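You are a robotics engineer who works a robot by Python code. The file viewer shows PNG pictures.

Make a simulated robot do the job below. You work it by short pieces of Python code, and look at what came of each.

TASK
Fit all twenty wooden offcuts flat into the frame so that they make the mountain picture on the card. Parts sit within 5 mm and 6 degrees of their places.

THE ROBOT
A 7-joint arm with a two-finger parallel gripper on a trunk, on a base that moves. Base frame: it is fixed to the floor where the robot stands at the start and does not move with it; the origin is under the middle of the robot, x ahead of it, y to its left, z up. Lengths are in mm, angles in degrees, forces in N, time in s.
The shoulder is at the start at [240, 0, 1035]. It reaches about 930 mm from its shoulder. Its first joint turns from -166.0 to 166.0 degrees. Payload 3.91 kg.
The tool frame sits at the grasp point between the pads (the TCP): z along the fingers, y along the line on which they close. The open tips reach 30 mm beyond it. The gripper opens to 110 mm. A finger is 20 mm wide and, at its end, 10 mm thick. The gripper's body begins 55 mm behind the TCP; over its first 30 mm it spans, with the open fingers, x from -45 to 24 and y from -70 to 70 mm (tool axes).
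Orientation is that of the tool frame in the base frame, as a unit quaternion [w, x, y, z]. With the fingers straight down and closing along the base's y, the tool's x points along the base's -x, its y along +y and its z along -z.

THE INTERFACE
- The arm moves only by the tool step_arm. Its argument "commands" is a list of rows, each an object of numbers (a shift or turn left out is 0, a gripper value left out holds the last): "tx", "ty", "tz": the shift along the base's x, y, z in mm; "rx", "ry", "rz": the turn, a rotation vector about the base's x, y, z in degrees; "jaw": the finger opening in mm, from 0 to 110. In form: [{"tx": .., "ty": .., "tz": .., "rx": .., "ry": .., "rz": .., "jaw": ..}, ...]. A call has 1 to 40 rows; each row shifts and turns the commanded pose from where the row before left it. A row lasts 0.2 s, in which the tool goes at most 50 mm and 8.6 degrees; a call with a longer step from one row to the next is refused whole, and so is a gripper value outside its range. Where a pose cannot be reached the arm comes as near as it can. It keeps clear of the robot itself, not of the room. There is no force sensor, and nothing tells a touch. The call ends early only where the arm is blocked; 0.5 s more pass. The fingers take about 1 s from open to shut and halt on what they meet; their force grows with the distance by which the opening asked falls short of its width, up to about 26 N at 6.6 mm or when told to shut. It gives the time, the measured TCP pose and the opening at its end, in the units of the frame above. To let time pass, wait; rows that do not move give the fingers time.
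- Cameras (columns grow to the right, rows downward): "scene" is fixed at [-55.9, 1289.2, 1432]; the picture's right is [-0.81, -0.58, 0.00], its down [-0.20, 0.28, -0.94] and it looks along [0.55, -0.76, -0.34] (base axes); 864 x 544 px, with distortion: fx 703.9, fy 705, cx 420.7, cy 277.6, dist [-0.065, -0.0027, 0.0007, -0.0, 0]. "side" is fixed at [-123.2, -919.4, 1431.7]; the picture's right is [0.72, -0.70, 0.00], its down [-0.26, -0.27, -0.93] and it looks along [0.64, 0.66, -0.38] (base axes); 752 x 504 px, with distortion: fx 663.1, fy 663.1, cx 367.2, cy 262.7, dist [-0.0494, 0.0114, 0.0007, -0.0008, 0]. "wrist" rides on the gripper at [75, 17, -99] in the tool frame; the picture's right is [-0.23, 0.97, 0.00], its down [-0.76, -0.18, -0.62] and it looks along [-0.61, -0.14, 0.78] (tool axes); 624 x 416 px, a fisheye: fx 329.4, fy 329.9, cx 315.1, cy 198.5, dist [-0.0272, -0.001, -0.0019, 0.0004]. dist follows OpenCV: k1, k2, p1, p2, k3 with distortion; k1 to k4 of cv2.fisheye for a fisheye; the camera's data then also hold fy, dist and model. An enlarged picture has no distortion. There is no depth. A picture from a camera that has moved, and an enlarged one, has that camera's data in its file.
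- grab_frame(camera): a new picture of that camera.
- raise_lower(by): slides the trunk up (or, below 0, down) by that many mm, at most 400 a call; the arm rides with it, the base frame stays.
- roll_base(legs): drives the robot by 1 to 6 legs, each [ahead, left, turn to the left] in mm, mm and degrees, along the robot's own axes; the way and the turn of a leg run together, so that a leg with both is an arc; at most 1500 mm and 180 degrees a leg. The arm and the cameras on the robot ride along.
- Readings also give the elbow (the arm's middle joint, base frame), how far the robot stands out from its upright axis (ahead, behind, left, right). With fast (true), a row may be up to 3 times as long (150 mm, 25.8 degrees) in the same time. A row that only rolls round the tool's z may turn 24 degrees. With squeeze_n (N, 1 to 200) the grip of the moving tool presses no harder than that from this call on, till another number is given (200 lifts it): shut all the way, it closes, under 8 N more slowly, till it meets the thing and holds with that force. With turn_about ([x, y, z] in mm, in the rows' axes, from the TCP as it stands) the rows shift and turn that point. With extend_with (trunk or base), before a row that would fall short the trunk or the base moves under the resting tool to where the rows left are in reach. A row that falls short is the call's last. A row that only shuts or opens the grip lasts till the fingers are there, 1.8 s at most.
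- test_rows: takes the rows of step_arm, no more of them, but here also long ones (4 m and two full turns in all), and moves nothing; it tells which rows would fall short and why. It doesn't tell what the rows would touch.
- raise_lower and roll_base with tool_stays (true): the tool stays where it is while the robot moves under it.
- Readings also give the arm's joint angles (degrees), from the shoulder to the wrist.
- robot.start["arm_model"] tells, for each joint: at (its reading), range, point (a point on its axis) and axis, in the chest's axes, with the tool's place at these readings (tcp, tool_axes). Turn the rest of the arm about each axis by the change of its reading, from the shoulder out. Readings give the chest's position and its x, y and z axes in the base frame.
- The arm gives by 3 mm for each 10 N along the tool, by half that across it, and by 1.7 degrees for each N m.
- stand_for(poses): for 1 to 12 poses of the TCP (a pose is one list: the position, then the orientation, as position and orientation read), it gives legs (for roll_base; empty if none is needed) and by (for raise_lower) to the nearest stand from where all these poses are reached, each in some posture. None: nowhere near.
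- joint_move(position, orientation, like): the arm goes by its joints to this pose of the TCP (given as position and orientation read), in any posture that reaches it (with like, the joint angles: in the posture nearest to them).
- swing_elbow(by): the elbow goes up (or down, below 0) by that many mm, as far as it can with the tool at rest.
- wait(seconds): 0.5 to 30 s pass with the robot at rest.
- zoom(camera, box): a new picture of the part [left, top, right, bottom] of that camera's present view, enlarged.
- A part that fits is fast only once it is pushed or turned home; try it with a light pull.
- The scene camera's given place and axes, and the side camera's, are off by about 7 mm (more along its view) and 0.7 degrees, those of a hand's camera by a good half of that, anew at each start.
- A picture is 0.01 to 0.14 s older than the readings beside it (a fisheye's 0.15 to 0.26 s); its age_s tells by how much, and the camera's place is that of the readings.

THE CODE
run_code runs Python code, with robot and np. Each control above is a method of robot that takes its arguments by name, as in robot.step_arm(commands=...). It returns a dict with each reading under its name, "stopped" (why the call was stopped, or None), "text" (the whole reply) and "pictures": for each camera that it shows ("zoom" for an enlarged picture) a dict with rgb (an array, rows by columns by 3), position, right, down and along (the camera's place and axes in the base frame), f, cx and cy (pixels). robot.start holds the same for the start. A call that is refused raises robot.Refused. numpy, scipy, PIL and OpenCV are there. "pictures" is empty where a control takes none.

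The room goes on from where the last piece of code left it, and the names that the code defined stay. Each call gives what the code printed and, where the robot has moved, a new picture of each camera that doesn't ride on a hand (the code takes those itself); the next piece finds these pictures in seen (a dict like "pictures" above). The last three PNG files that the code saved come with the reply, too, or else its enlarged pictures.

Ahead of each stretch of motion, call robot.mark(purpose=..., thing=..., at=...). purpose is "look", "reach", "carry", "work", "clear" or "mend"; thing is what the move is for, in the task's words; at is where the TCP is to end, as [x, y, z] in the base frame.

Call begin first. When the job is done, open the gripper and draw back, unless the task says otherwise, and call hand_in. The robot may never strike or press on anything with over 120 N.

Request:
begin()

```text
The code runs in /workdir/runs/start0.
time_s: 0.0
position: [476.1, 72.3, 1131.7]
orientation: [0.0, 0.0, 1.0, 0.0]
grip_width: 109.8
joint angles: [51.7, 107.9, -41.5, 125.8, -43.4, 113.5, -87.5]
elbow: [465.9, -246.8, 1172.7]
trunk travel left (down, up): [-550.0, 132.0]
robot x, y, heading: [-0.3, 0.8, -0.0]
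stands out: [547.0, 340.0, 340.0, 340.0]
chest position: [140.3, 0.7, 1035.9]
chest axes: [[1.0, 0.0, 0.0], [0.0, 1.0, 0.0], [0.0, 0.0, 1.0]]
at 0 s; pictures: scene, side
```

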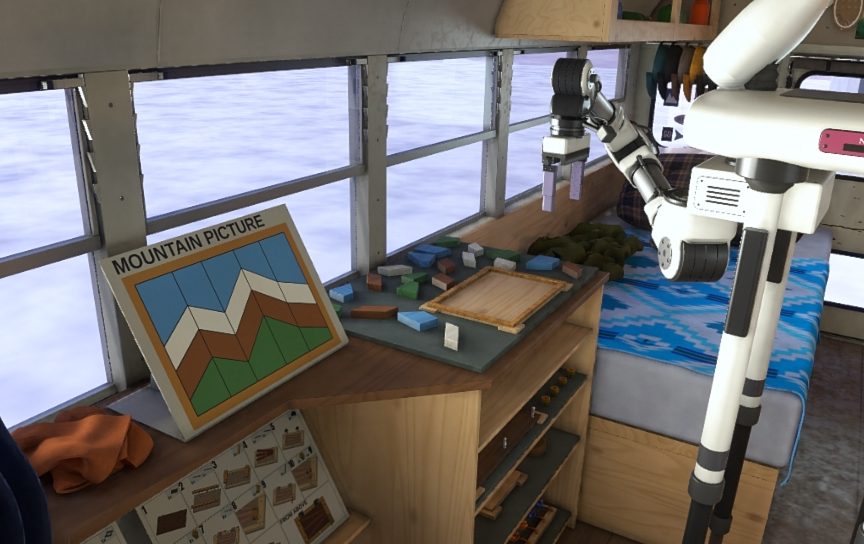

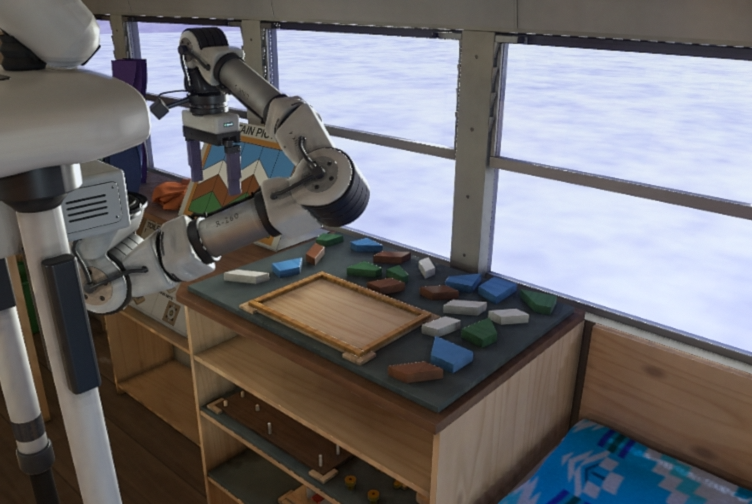

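```python
import numpy as np, cv2, json, pickle
from PIL import Image
def save(p,name):
    Image.fromarray(p['rgb']).save(name)
print({k:v for k,v in robot.start.items() if k not in('pictures',)})
for k,p in robot.start['pictures'].items():
    print(k,{a:b for a,b in p.items() if a!='rgb'})
zc=robot.zoom(camera='scene',box=[90,190,360,450])['pictures']['zoom']
save(zc,'card.png')
print({a:b for a,b in zc.items() if a!='rgb'},zc['rgb'].shape)
z1=robot.zoom(camera='scene',box=[320,215,610,385])['pictures']['zoom'];save(z1,'z1.png')
w=robot.grab_frame(camera='wrist')['pictures']['wrist'];save(w,'w.png')
print({a:b for a,b in w.items() if a!='rgb'})
```

```text
{'stopped': None, 'text': 'time_s: 0.0\nposition: [476.1, 72.3, 1131.7]\norientation: [0.0, 0.0, 1.0, 0.0]\ngrip_width: 109.8\njoint angles: [51.7, 107.9, -41.5, 125.8, -43.4, 113.5, -87.5]\nelbow: [465.9, -246.8, 1172.7]\ntrunk travel left (down, up): [-550.0, 132.0]\nrobot x, y, heading: [-0.3, 0.8, -0.0]\nstands out: [547.0, 340.0, 340.0, 340.0]\nchest position: [140.3, 0.7, 1035.9]\nchest axes: [[1.0, 0.0, 0.0], [0.0, 1.0, 0.0], [0.0, 0.0, 1.0]]', 'time_s': 0.0, 'position': [476.1, 72.3, 1131.7], 'orientation': [0.0, 0.0, 1.0, 0.0], 'grip_width': 109.8, 'joint angles': [51.7, 107.9, -41.5, 125.8, -43.4, 113.5, -87.5], 'elbow': [465.9, -246.8, 1172.7], 'trunk travel left (down, up)': [-550.0, 132.0], 'robot x, y, heading': [-0.3, 0.8, -0.0], 'stands out': [547.0, 340.0, 340.0, 340.0], 'chest position': [140.3, 0.7, 1035.9], 'chest axes': [[1.0, 0.0, 0.0], [0.0, 1.0, 0.0], [0.0, 0.0, 1.0]], 'arm_model': {'at': [51.69, 107.88, -41.47, 125.84, -43.4, 113.47, -87.51], 'range': [[-164.0, 164.0], [-66.0, 124.0], [-147.0, 147.0], [2.0, 147.0], [-164.0, 164.0], [-115.0, 115.0], [-172.0, 172.0]], 'point': [[100.0, 0.0, 100.0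], [100.0, 0.0, 0.0], [163.7, -80.7, 33.2], [325.7, -248.0, 135.7], [345.7, -151.6, 205.1], [336.0, 72.7, 302.6], [336.0, 72.8, 232.6]], 'axis': [[0.0, 0.0, -1.0], [-0.7847, -0.6199, 0.0], [0.5899, -0.7468, 0.307], [-0.714, -0.305, 0.6302], [-0.0398, 0.9164, 0.3983], [-0.9991, -0.0434, -0.0001], [0.0001, 0.0, -1.0]], 'slides': [False, False, False, False, False, False, False], 'tcp': [336.0, 72.8, 97.6], 'tool_axes': [[-1.0, 0.0, -0.0001], [0.0, 1.0, 0.0], [0.0001, 0.0, -1.0]]}}
scene {'position': array([ -55.9, 1289.2, 1432. ]), 'right': array([-0.8112, -0.5848,  0.    ]), 'down': array([-0.2002,  0.2778, -0.9396]), 'along': array([ 0.5494, -0.7621, -0.3424]), 'f': 703.9, 'cx': 420.7, 'cy': 277.6, 'fy': 705.0, 'dist': array([-0.065 , -0.0027,  0.0007, -0.    ,  0.    ]), 'model': 'radial', 'age_s': 0.043}
wrist {'position': array([ 402. ,   89.3, 1231.2]), 'right': array([0.2269, 0.9739, 0.0012]), 'down': array([ 0.7607, -0.178 ,  0.6242]), 'along': array([ 0.6081, -0.1407, -0.7813]), 'f': 329.4, 'cx': 315.1, 'cy': 198.5, 'fy': 329.9, 'dist': array([-0.0272, -0.001 , -0.0019,  0.0004]), 'model': 'fisheye', 'age_s': 0.178}
side {'position': array([-123.2, -919.4, 1431.7]), 'right': array([ 0.7176, -0.6964,  0.    ]), 'down': array([-0.2644, -0.2725, -0.9251]), 'along': array([ 0.6443,  0.6639, -0.3797]), 'f': 663.1, 'cx': 367.2, 'cy': 262.7, 'fy': 663.1, 'dist': array([-0.0494,  0.0114,  0.0007, -0.0008,  0.    ]), 'model': 'radial', 'age_s': 0.028}
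{'position': array([ -55.9, 1289.2, 1432. ]), 'right': array([-0.8112, -0.5848,  0.    ]), 'down': array([-0.2002,  0.2778, -0.9396]), 'along': array([ 0.5494, -0.7621, -0.3424]), 'f': 1449.2, 'cx': 841.3, 'cy': 183.1, 'age_s': 0.043} (544, 864, 3)
{'position': array([ 402. ,   89.3, 1231.2]), 'right': array([0.2269, 0.9739, 0.0012]), 'down': array([ 0.7607, -0.178 ,  0.6242]), 'along': array([ 0.6081, -0.1407, -0.7813]), 'f': 329.4, 'cx': 315.1, 'cy': 198.5, 'fy': 329.9, 'dist': array([-0.0272, -0.001 , -0.0019,  0.0004]), 'model': 'fisheye', 'age_s': 0.178}
at 0 s; pictures: card.png, z1.png, w.png
```

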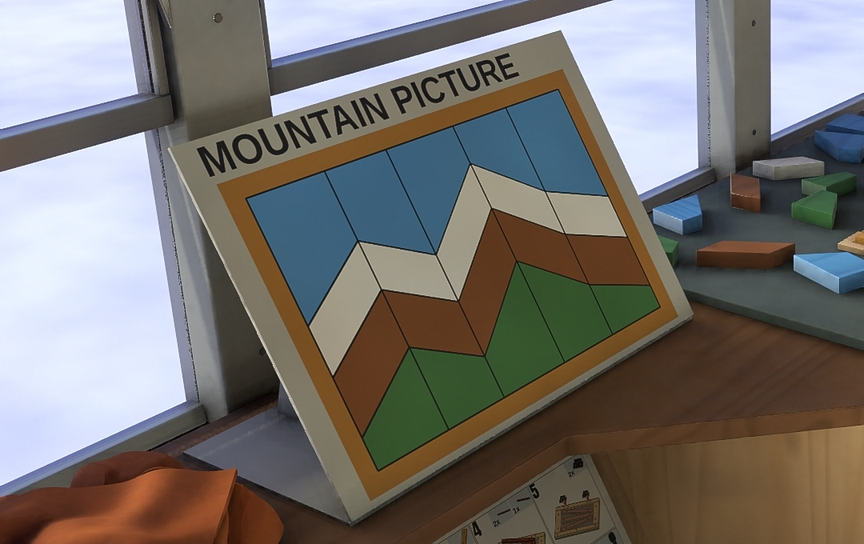

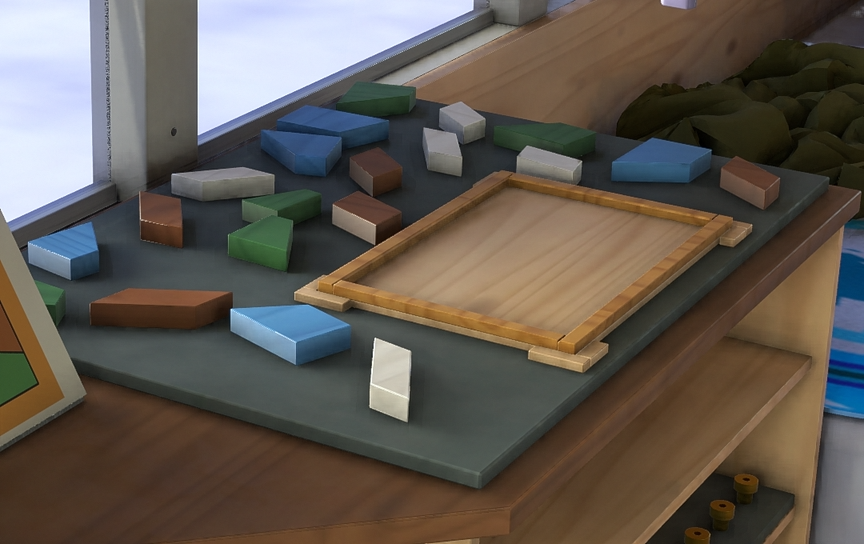

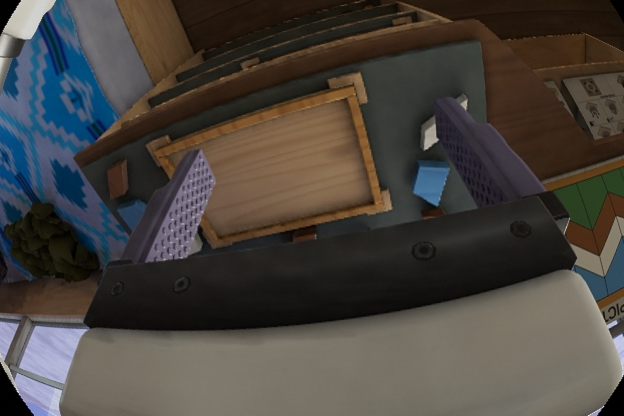

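```python
z2=robot.zoom(camera='side',box=[180,215,580,425])['pictures']['zoom'];save(z2,'z2.png')
print({a:b for a,b in z2.items() if a!='rgb'},z2['rgb'].shape)
print({a:b for a,b in z1.items() if a!='rgb'})
z3=robot.zoom(camera='side',box=[190,215,410,330])['pictures']['zoom'];save(z3,'z3.png')
z4=robot.zoom(camera='side',box=[370,250,570,395])['pictures']['zoom'];save(z4,'z4.png')
```

```text
{'position': array([-123.2, -919.4, 1431.7]), 'right': array([ 0.7176, -0.6964,  0.    ]), 'down': array([-0.2644, -0.2725, -0.9251]), 'along': array([ 0.6443,  0.6639, -0.3797]), 'f': 1237.7, 'cx': 351.3, 'cy': 143.8, 'age_s': 0.028} (503, 752, 3)
{'position': array([ -55.9, 1289.2, 1432. ]), 'right': array([-0.8112, -0.5848,  0.    ]), 'down': array([-0.2002,  0.2778, -0.9396]), 'along': array([ 0.5494, -0.7621, -0.3424]), 'f': 2087.2, 'cx': 299.2, 'cy': 205.3, 'age_s': 0.043}
at 0 s; pictures: z2.png, z3.png, z4.png
```

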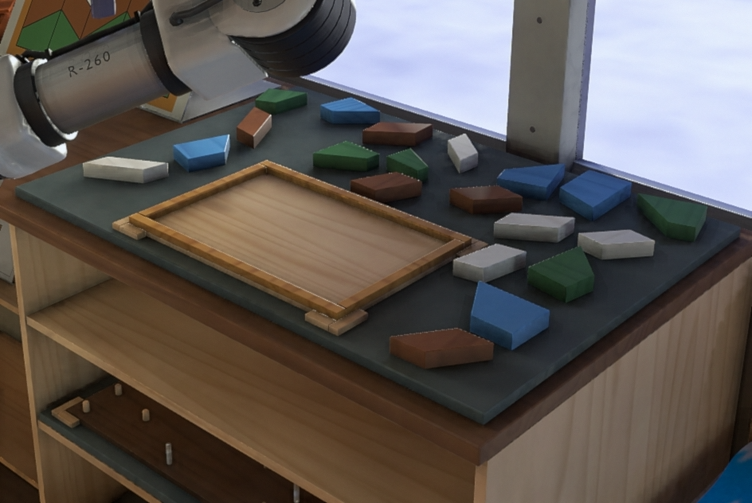

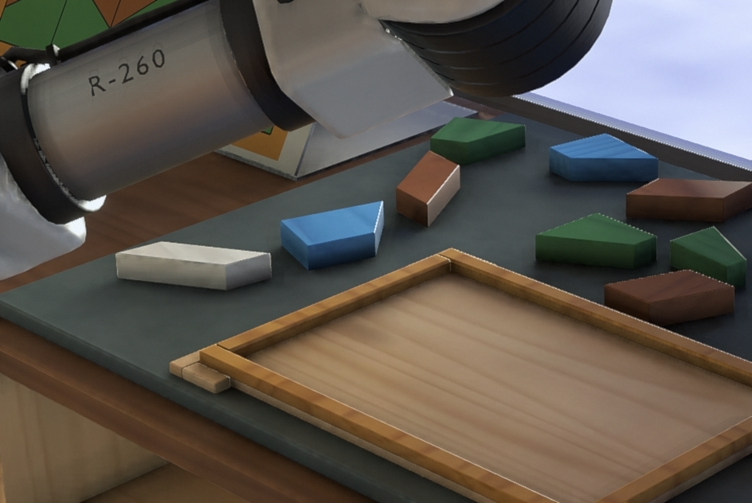

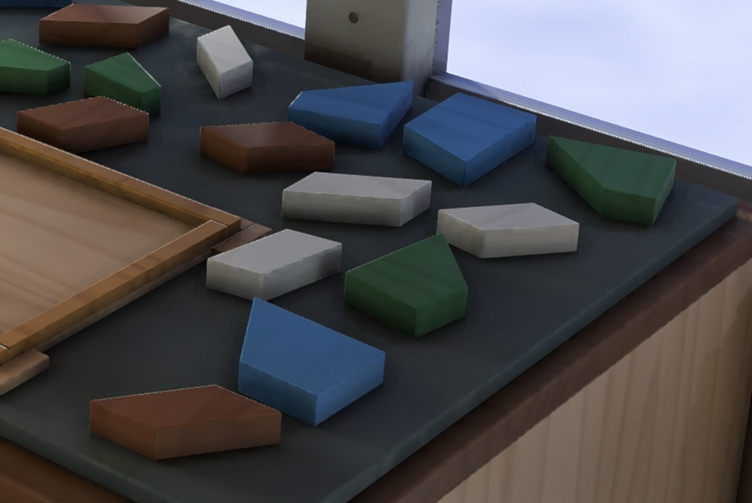

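```python
def zoom(cam,box):
    return robot.zoom(camera=cam,box=[int(b) for b in box])['pictures']['zoom']
def mosaic(cam,region,F,tile):
    # returns an undistorted picture with focal length F
    l,t,r,b=region
    tw,th=tile
    zs=[]
    for y in np.arange(t,b-th*0.2,th*0.8):
        for x in np.arange(l,r-tw*0.2,tw*0.8):
            zs.append(zoom(cam,[x,y,x+tw,y+th]))
    u0=min(-z['cx']/z['f'] for z in zs);u1=max((z['rgb'].shape[1]-z['cx'])/z['f'] for z in zs)
    v0=min(-z['cy']/z['f'] for z in zs);v1=max((z['rgb'].shape[0]-z['cy'])/z['f'] for z in zs)
    W=int((u1-u0)*F);H=int((v1-v0)*F);cx=-u0*F;cy=-v0*F
    acc=np.zeros((H,W,3),np.float32);ws=np.zeros((H,W),np.float32)
    for z in zs:
        s=F/z['f'];M=np.array([[s,0,cx-s*z['cx']],[0,s,cy-s*z['cy']]])
        h,w=z['rgb'].shape[:2]
        wt=np.outer(np.minimum(np.arange(h),np.arange(h)[::-1]),np.minimum(np.arange(w),np.arange(w)[::-1])).astype(np.float32)
        wt=cv2.warpAffine(wt,M,(W,H))
        acc+=cv2.warpAffine(z['rgb'].astype(np.float32),M,(W,H),flags=cv2.INTER_CUBIC)*wt[...,None];ws+=wt
    out={k:v for k,v in zs[0].items() if k!='rgb'}
    out.update(rgb=np.clip(acc/np.maximum(ws,1e-6)[...,None],0,255).astype(np.uint8),f=F,cx=cx,cy=cy)
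    print(len(zs),[round(z['f']) for z in zs],W,H)
    return out
MC=mosaic('scene',[95,195,355,450],4200,(144,90))
MS=mosaic('scene',[315,220,615,385],4200,(144,90))
MD=mosaic('side',[180,215,585,420],4000,(125,84))
save(MC,'MC.png');save(MS,'MS.png');save(MD,'MD.png')
pickle.dump((MC,MS,MD),open('mos0.pkl','wb'))
```

```text
12 [4097, 4182, 4214, 4104, 4184, 4217, 4083, 4172, 4209, 4060, 4151, 4194] 2275 1867
9 [4217, 4207, 4150, 4214, 4204, 4145, 4202, 4192, 4128] 2256 1418
12 [3962, 3970, 3966, 3939, 3958, 3970, 3962, 3933, 3930, 3950, 3938, 3911] 2588 1326
at 0 s; pictures: none, as the robot has not moved
```

View /workdir/runs/start0/MC.png

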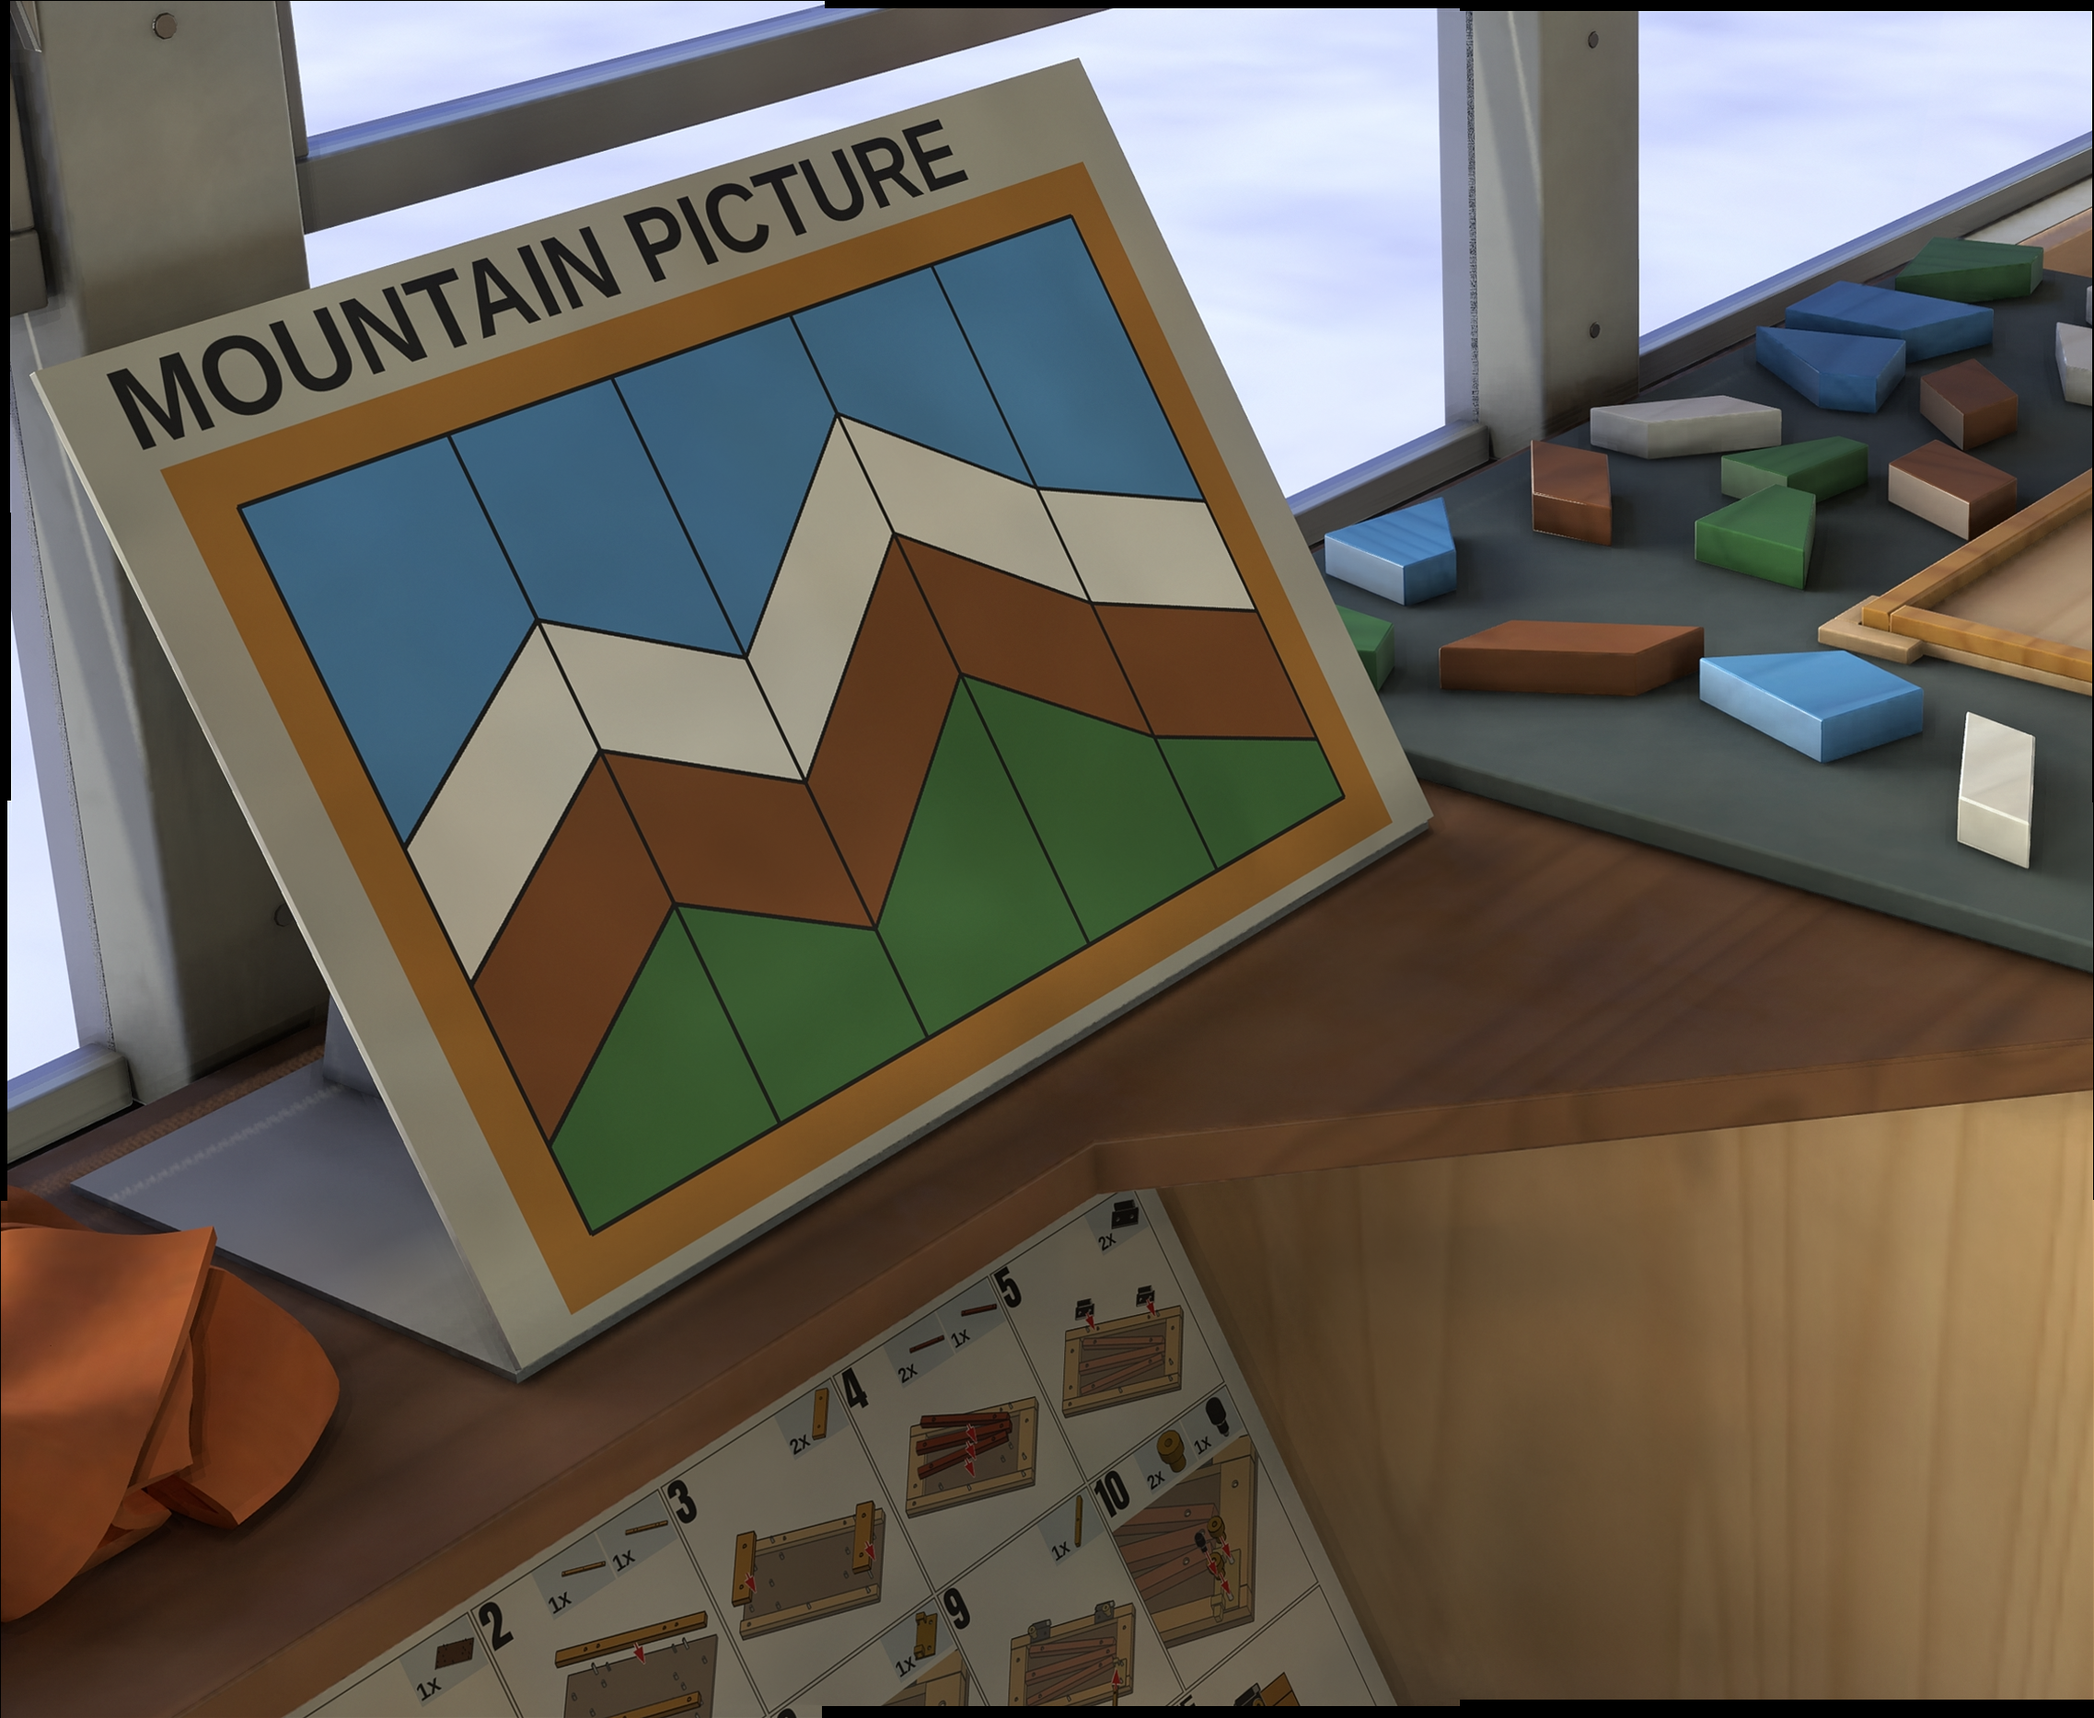

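View /workdir/runs/start0/MS.png

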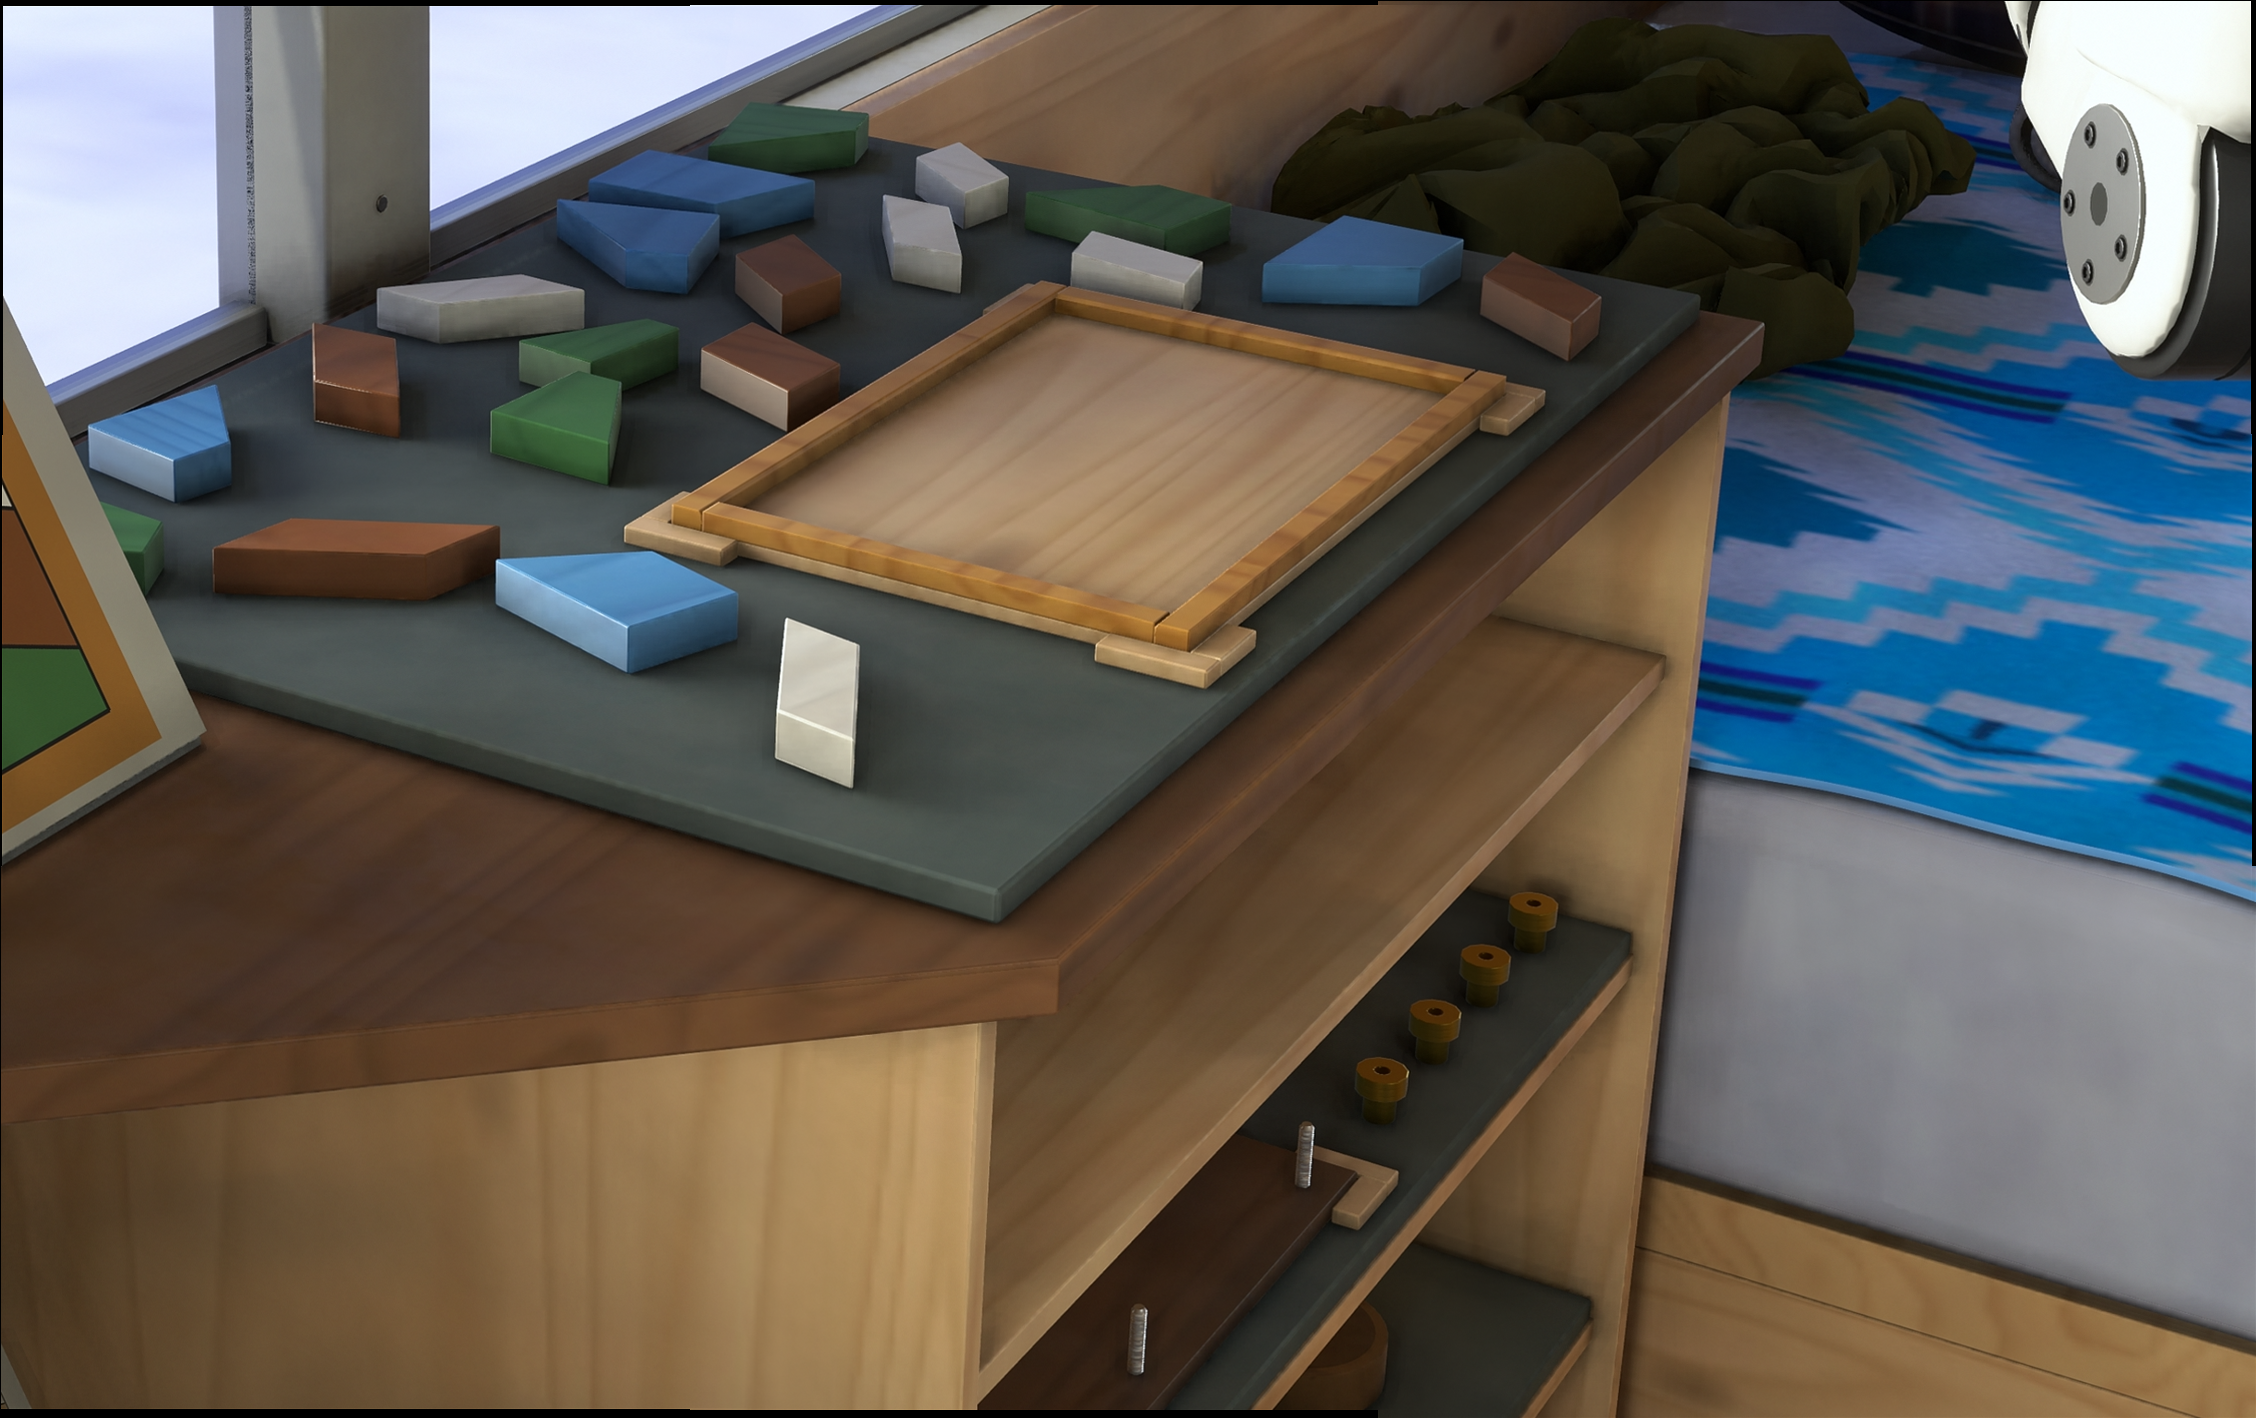

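View /workdir/runs/start0/MD.png

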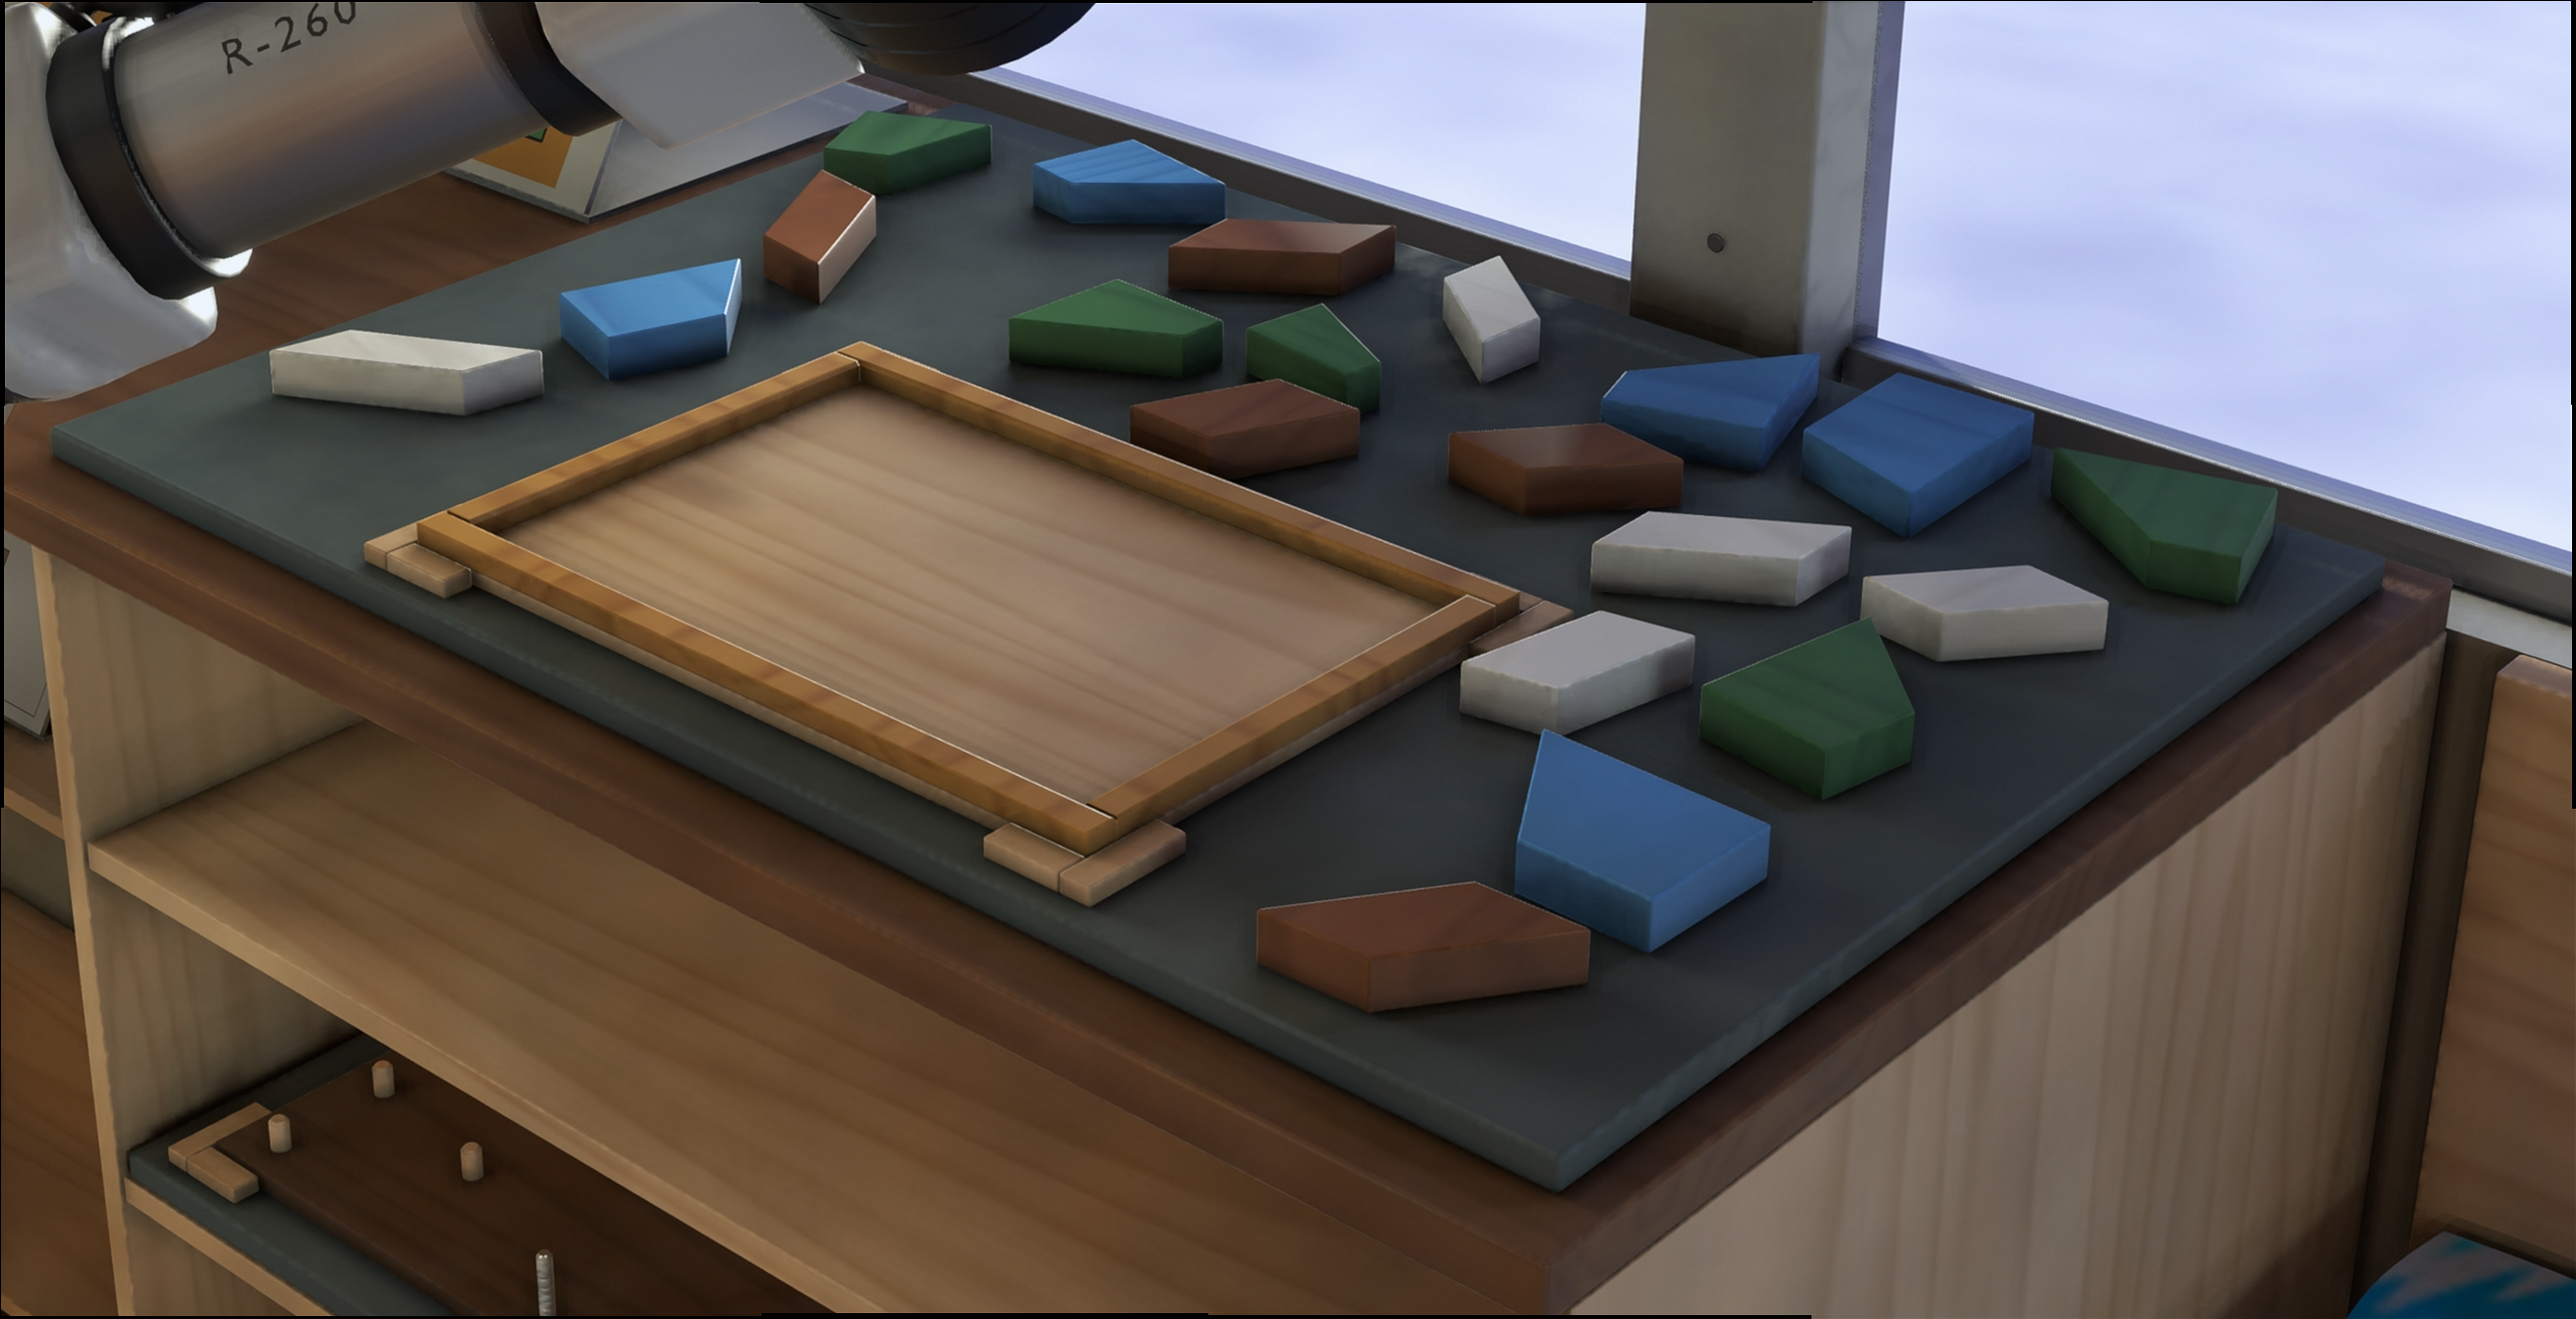

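```python
from scipy.optimize import least_squares
from scipy.spatial.transform import Rotation as Rot
np.set_printoptions(precision=2,suppress=True,linewidth=160)
def camR(p):
    R=np.array([p['right'],p['down'],p['along']],float)
    U,_,Vt=np.linalg.svd(R);return U@Vt
def ray(p,uv):
    uv=np.atleast_2d(uv).astype(float)
    d=np.c_[(uv[:,0]-p['cx'])/p['f'],(uv[:,1]-p['cy'])/p['f'],np.ones(len(uv))]@camR(p)
    return d
def proj(p,X):
    X=np.atleast_2d(X);c=(X-p['position'])@camR(p).T
    return np.c_[c[:,0]/c[:,2]*p['f']+p['cx'],c[:,1]/c[:,2]*p['f']+p['cy']]
def onz(p,uv,z):
    d=ray(p,uv);t=(z-p['position'][2])/d[:,2];return p['position']+d*t[:,None]
cardpx=np.array([[(241,513),(454,440),(619,382),(799,319),(942,269),(1082,218)],
[(410,858),(543,627),(753,664),(846,418),(1048,493),(1217,506)],
[(476,994),(607,759),(814,791),(903,539),(1102,609),(1269,617)],
[(555,1157),(681,913),(885,938),(971,681),(1167,745),(1330,747)],
[(598,1246),(788,1135),(937,1048),(1100,953),(1229,879),(1357,805)]],float)*2275/2115
Hc=cv2.getPerspectiveTransform(np.float32([cardpx[4,0],cardpx[4,5],cardpx[0,5],cardpx[0,0]]),np.float32([[0,0],[1,0],[1,1],[0,1]]))
cu=cv2.perspectiveTransform(cardpx.reshape(-1,1,2),Hc).reshape(5,6,2)
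K=np.array([[MC['f'],0,MC['cx']],[0,MC['f'],MC['cy']],[0,0,1]])
A=np.linalg.inv(K)@np.linalg.inv(Hc)
asp=np.linalg.norm(A[:,0])/np.linalg.norm(A[:,1]);print('aspect',asp,'cos',A[:,0]@A[:,1]/np.linalg.norm(A[:,0])/np.linalg.norm(A[:,1]))
print(cu[...,0]*100*asp);print(cu[...,1]*100)
sD=2588/2576
PD=dict(Ga=[(824,150),(866,111),(991,125),(890,155)],Ba=[(1034,165),(1134,140),(1225,183),(1072,182)],Ra=[(764,237),(824,171),(875,197),(819,264)],
Bb=[(560,294),(740,260),(725,316),(609,335)],Wa=[(270,351),(351,331),(542,351),(463,372)],Rb=[(1169,250),(1225,219),(1395,226),(1340,254)],
Gb=[(1009,318),(1116,280),(1223,320),(1184,334)],Gc=[(1247,327),(1322,304),(1380,362),(1348,372)],Wb=[(1443,279),(1500,257),(1540,318),(1483,342)],
Rc=[(1130,405),(1279,379),(1359,409),(1210,436)],Rd=[(1449,433),(1607,423),(1683,459),(1524,469)],Bc=[(1602,400),(1626,372),(1819,354),(1761,427)],
Bd=[(1804,433),(1897,374),(2034,412),(1910,490)],Gd=[(2054,449),(2277,490),(2238,557),(2150,541)],Wc=[(1592,546),(1648,512),(1851,526),(1797,560)],
Wd=[(1863,577),(2030,566),(2108,601),(1942,614)],We=[(1461,662),(1601,611),(1694,635),(1557,688)],Ge=[(1701,686),(1871,619),(1914,711),(1824,750)],
Be=[(1545,731),(1770,825),(1650,901),(1517,843)],Re=[(1257,910),(1475,882),(1590,930),(1369,958)],
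F=[(417,523),(862,342),(1519,595),(1088,829)])
PD={k:np.array(v,float)*sD for k,v in PD.items()}
PS=dict(Ba=[(89,425),(218,386),(230,442),(174,460)],Ra=[(214,549),(291,519),(499,526),(429,555)],Bb=[(497,560),(652,551),(738,593),(628,627)],
Wa=[(786,619),(859,645),(854,738),(778,711)],Rb=[(314,324),(395,338),(398,397),(314,382)],Gb=[(491,413),(578,371),(621,379),(608,442)],
Gc=[(520,342),(649,320),(678,324),(598,355)],Wb=[(377,288),(523,275),(584,289),(439,303)],Rc=[(701,346),(755,323),(840,365),(788,390)],
Rd=[(736,255),(791,235),(840,273),(783,293)],Bc=[(557,200),(719,215),(686,256),(627,252)],Bd=[(590,182),(649,151),(814,181),(727,200)],
Gd=[(710,142),(750,103),(868,113),(855,134)],Wc=[(883,196),(937,204),(961,255),(905,247)],Wd=[(916,156),(961,143),(1008,177),(964,191)],
We=[(1072,253),(1093,232),(1202,261),(1184,283)],Ge=[(1026,192),(1160,185),(1230,204),(1167,228)],Be=[(1263,265),(1345,216),(1463,238),(1421,268)],
Re=[(1481,278),(1513,254),(1601,296),(1571,320)],F=[(1045,282),(1506,377),(1189,628),(672,505)])
PS={k:np.array(v,float) for k,v in PS.items()}
def tri(obs):
    A=np.zeros((3,3));b=np.zeros(3);L=[]
    for p,uv in obs:
        d=ray(p,uv)[0];d/=np.linalg.norm(d);M=np.eye(3)-np.outer(d,d);A+=M;b+=M@p['position'];L.append((M,p['position']))
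    X=np.linalg.solve(A,b);return X,max(np.linalg.norm(M@(X-o)) for M,o in L)
print(tri([(MD,PD['F'][0]),(MS,PS['F'][2])]))
z0=tri([(MD,PD['F'][0]),(MS,PS['F'][2])])[0][2]
for k in PS:
    a=onz(MD,PD[k],z0);b=onz(MS,PS[k],z0);a-=a.mean(0);b-=b.mean(0)
    s=min(range(4),key=lambda s:np.abs(a-np.roll(b,s,0)).sum());PS[k]=np.roll(PS[k],s,0)
    r=[tri([(MD,PD[k][i]),(MS,PS[k][i])]) for i in range(4)]
    print(k,np.array([x[0] for x in r]).round(1).tolist(),np.round([x[1] for x in r],1))
```

```text
aspect 1.5282929204486893 cos -0.00548283930536576
[[ -0.    32.31  60.    93.13 121.96 152.83]
 [  0.12  32.15  59.85  93.13 122.02 152.84]
 [  0.09  32.19  59.88  93.05 121.89 152.84]
 [  0.04  32.16  59.97  93.15 122.05 152.86]
 [ -0.    32.14  59.87  93.13 121.84 152.83]]
[[100.    99.79  99.8   99.77  99.74 100.  ]
 [ 53.23  73.26  57.93  84.37  63.36  51.21]
 [ 34.66  54.36  38.9   65.5   44.45  32.26]
 [ 12.27  32.22  16.72  43.18  22.07   9.97]
 [ -0.     0.07   0.12   0.17   0.05  -0.  ]]
(array([551.83, 119.52, 852.24]), np.float64(5.195583562455104))
Ba [[924.6, 216.5, 858.3], [974.5, 208.6, 858.5], [965.1, 145.9, 858.0], [920.8, 189.8, 858.4]] [5.1 5.  4.3 4.5]
Ra [[792.9, 231.0, 857.9], [857.3, 271.1, 858.1], [853.2, 234.2, 858.0], [790.3, 194.3, 857.5]] [4.7 4.7 4.8 4.5]
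Bb [[700.3, 239.8, 857.5], [771.6, 219.6, 857.4], [732.9, 180.4, 856.9], [687.8, 193.3, 857.6]] [4.8 4.7 4.9 4. ]
Wa [[590.5, 268.9, 857.8], [622.7, 264.7, 857.2], [662.8, 200.6, 856.6], [630.6, 204.7, 856.8]] [5.  4.6 4.3 4.5]
Rb [[901.4, 113.3, 856.6], [938.6, 119.5, 857.1], [982.2, 67.5, 856.9], [944.5, 62.0, 857.1]] [5.2 4.6 4.6 4.7]
Gb [[807.8, 104.3, 857.0], [863.4, 104.2, 856.4], [864.3, 47.3, 856.4], [843.5, 47.0, 857.2]] [4.7 4.4 4.3 4.6]
Gc [[864.0, 33.9, 858.5], [903.6, 33.2, 855.9], [878.2, -19.8, 855.6], [862.6, -18.7, 856.8]] [5.  4.4 4.  4.8]
Wb [[956.2, 18.4, 856.5], [989.2, 18.1, 856.4], [952.7, -33.3, 855.9], [920.6, -33.1, 855.9]] [5.3 5.2 4.4 4.8]
Rc [[785.7, 16.1, 856.0], [841.2, -4.5, 856.0], [841.9, -43.1, 855.3], [787.2, -22.4, 855.2]] [4.5 4.8 3.9 3.8]
Rd [[851.3, -78.1, 855.4], [897.9, -111.1, 854.5], [894.5, -148.2, 854.0], [847.8, -115.7, 854.7]] [4.9 4.1 4.3 4.6]
Bc [[913.3, -96.3, 854.5], [937.9, -86.9, 854.6], [1003.4, -125.1, 854.7], [934.5, -151.2, 854.6]] [4.7 4.1 4.8 4.2]
Bd [[940.2, -165.9, 855.9], [1008.5, -156.3, 854.4], [1015.1, -210.9, 854.3], [929.4, -218.6, 854.0]] [4.9 4.4 4.1 3.9]
Gd [[995.6, -233.0, 855.0], [1022.7, -304.5, 852.9], [967.6, -323.1, 853.0], [957.5, -295.7, 851.9]] [5.7 4.4 4.5 3.8]
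Wc [[820.8, -168.9, 853.2], [849.7, -168.1, 853.5], [893.7, -220.4, 853.1], [864.6, -220.9, 852.7]] [4.9 2.6 4.  6.2]
Wd [[866.5, -245.6, 853.2], [912.9, -278.9, 852.9], [908.9, -311.2, 852.4], [863.7, -278.7, 852.2]] [4.8 4.6 3.9 4.4]
We [[726.8, -194.0, 853.0], [785.6, -201.7, 852.7], [793.5, -233.1, 852.5], [735.6, -225.6, 852.4]] [4.5 4.2 3.9 4.3]
Ge [[769.1, -255.6, 852.4], [845.5, -264.3, 852.0], [803.5, -310.8, 851.7], [765.1, -305.7, 851.1]] [4.5 4.7 4.  4.3]
Be [[713.7, -239.5, 851.2], [717.0, -322.1, 850.9], [660.6, -323.7, 850.5], [657.9, -276.7, 850.5]] [4.3 3.9 4.7 4.5]
Re [[577.6, -250.6, 851.0], [633.0, -282.4, 849.9], [636.5, -321.5, 849.4], [581.6, -289.1, 850.2]] [5.  4.1 3.8 4.3]
F [[551.8, 119.5, 852.2], [758.8, 132.1, 852.8], [780.8, -171.3, 849.1], [575.7, -182.8, 848.2]] [5.2 4.3 4.2 3.6]
at 0 s; pictures: none, as the robot has not moved
```

```python
g1=zoom('scene',[495,130,639,220]);save(g1,'g1.png')
g2=zoom('side',[150,115,275,199]);save(g2,'g2.png')
g3=zoom('wrist',[100,60,560,300]);save(g3,'g3.png')
print({a:b for a,b in g3.items() if a!='rgb'},g3['rgb'].shape)
for g in (g1,g2): print(g['f'],g['cx'],g['cy'],proj(g,np.array([[476.1,72.3+55,1101.7],[476.1,72.3-55,1101.7]])))
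```

```text
{'position': array([ 402. ,   89.3, 1231.2]), 'right': array([0.23, 0.97, 0.  ]), 'down': array([ 0.76, -0.18,  0.62]), 'along': array([ 0.61, -0.14, -0.78]), 'f': 330.6, 'cx': 280.6, 'cy': 340.9, 'age_s': 0.178} (624, 624, 3)
4164.6 -440.3 882.5 [[359.47 498.83]
 [505.56 429.66]]
3926.3 1296.7 881.2 [[323.9  430.76]
 [526.62 505.58]]
at 0 s; pictures: g1.png, g2.png, g3.png
```

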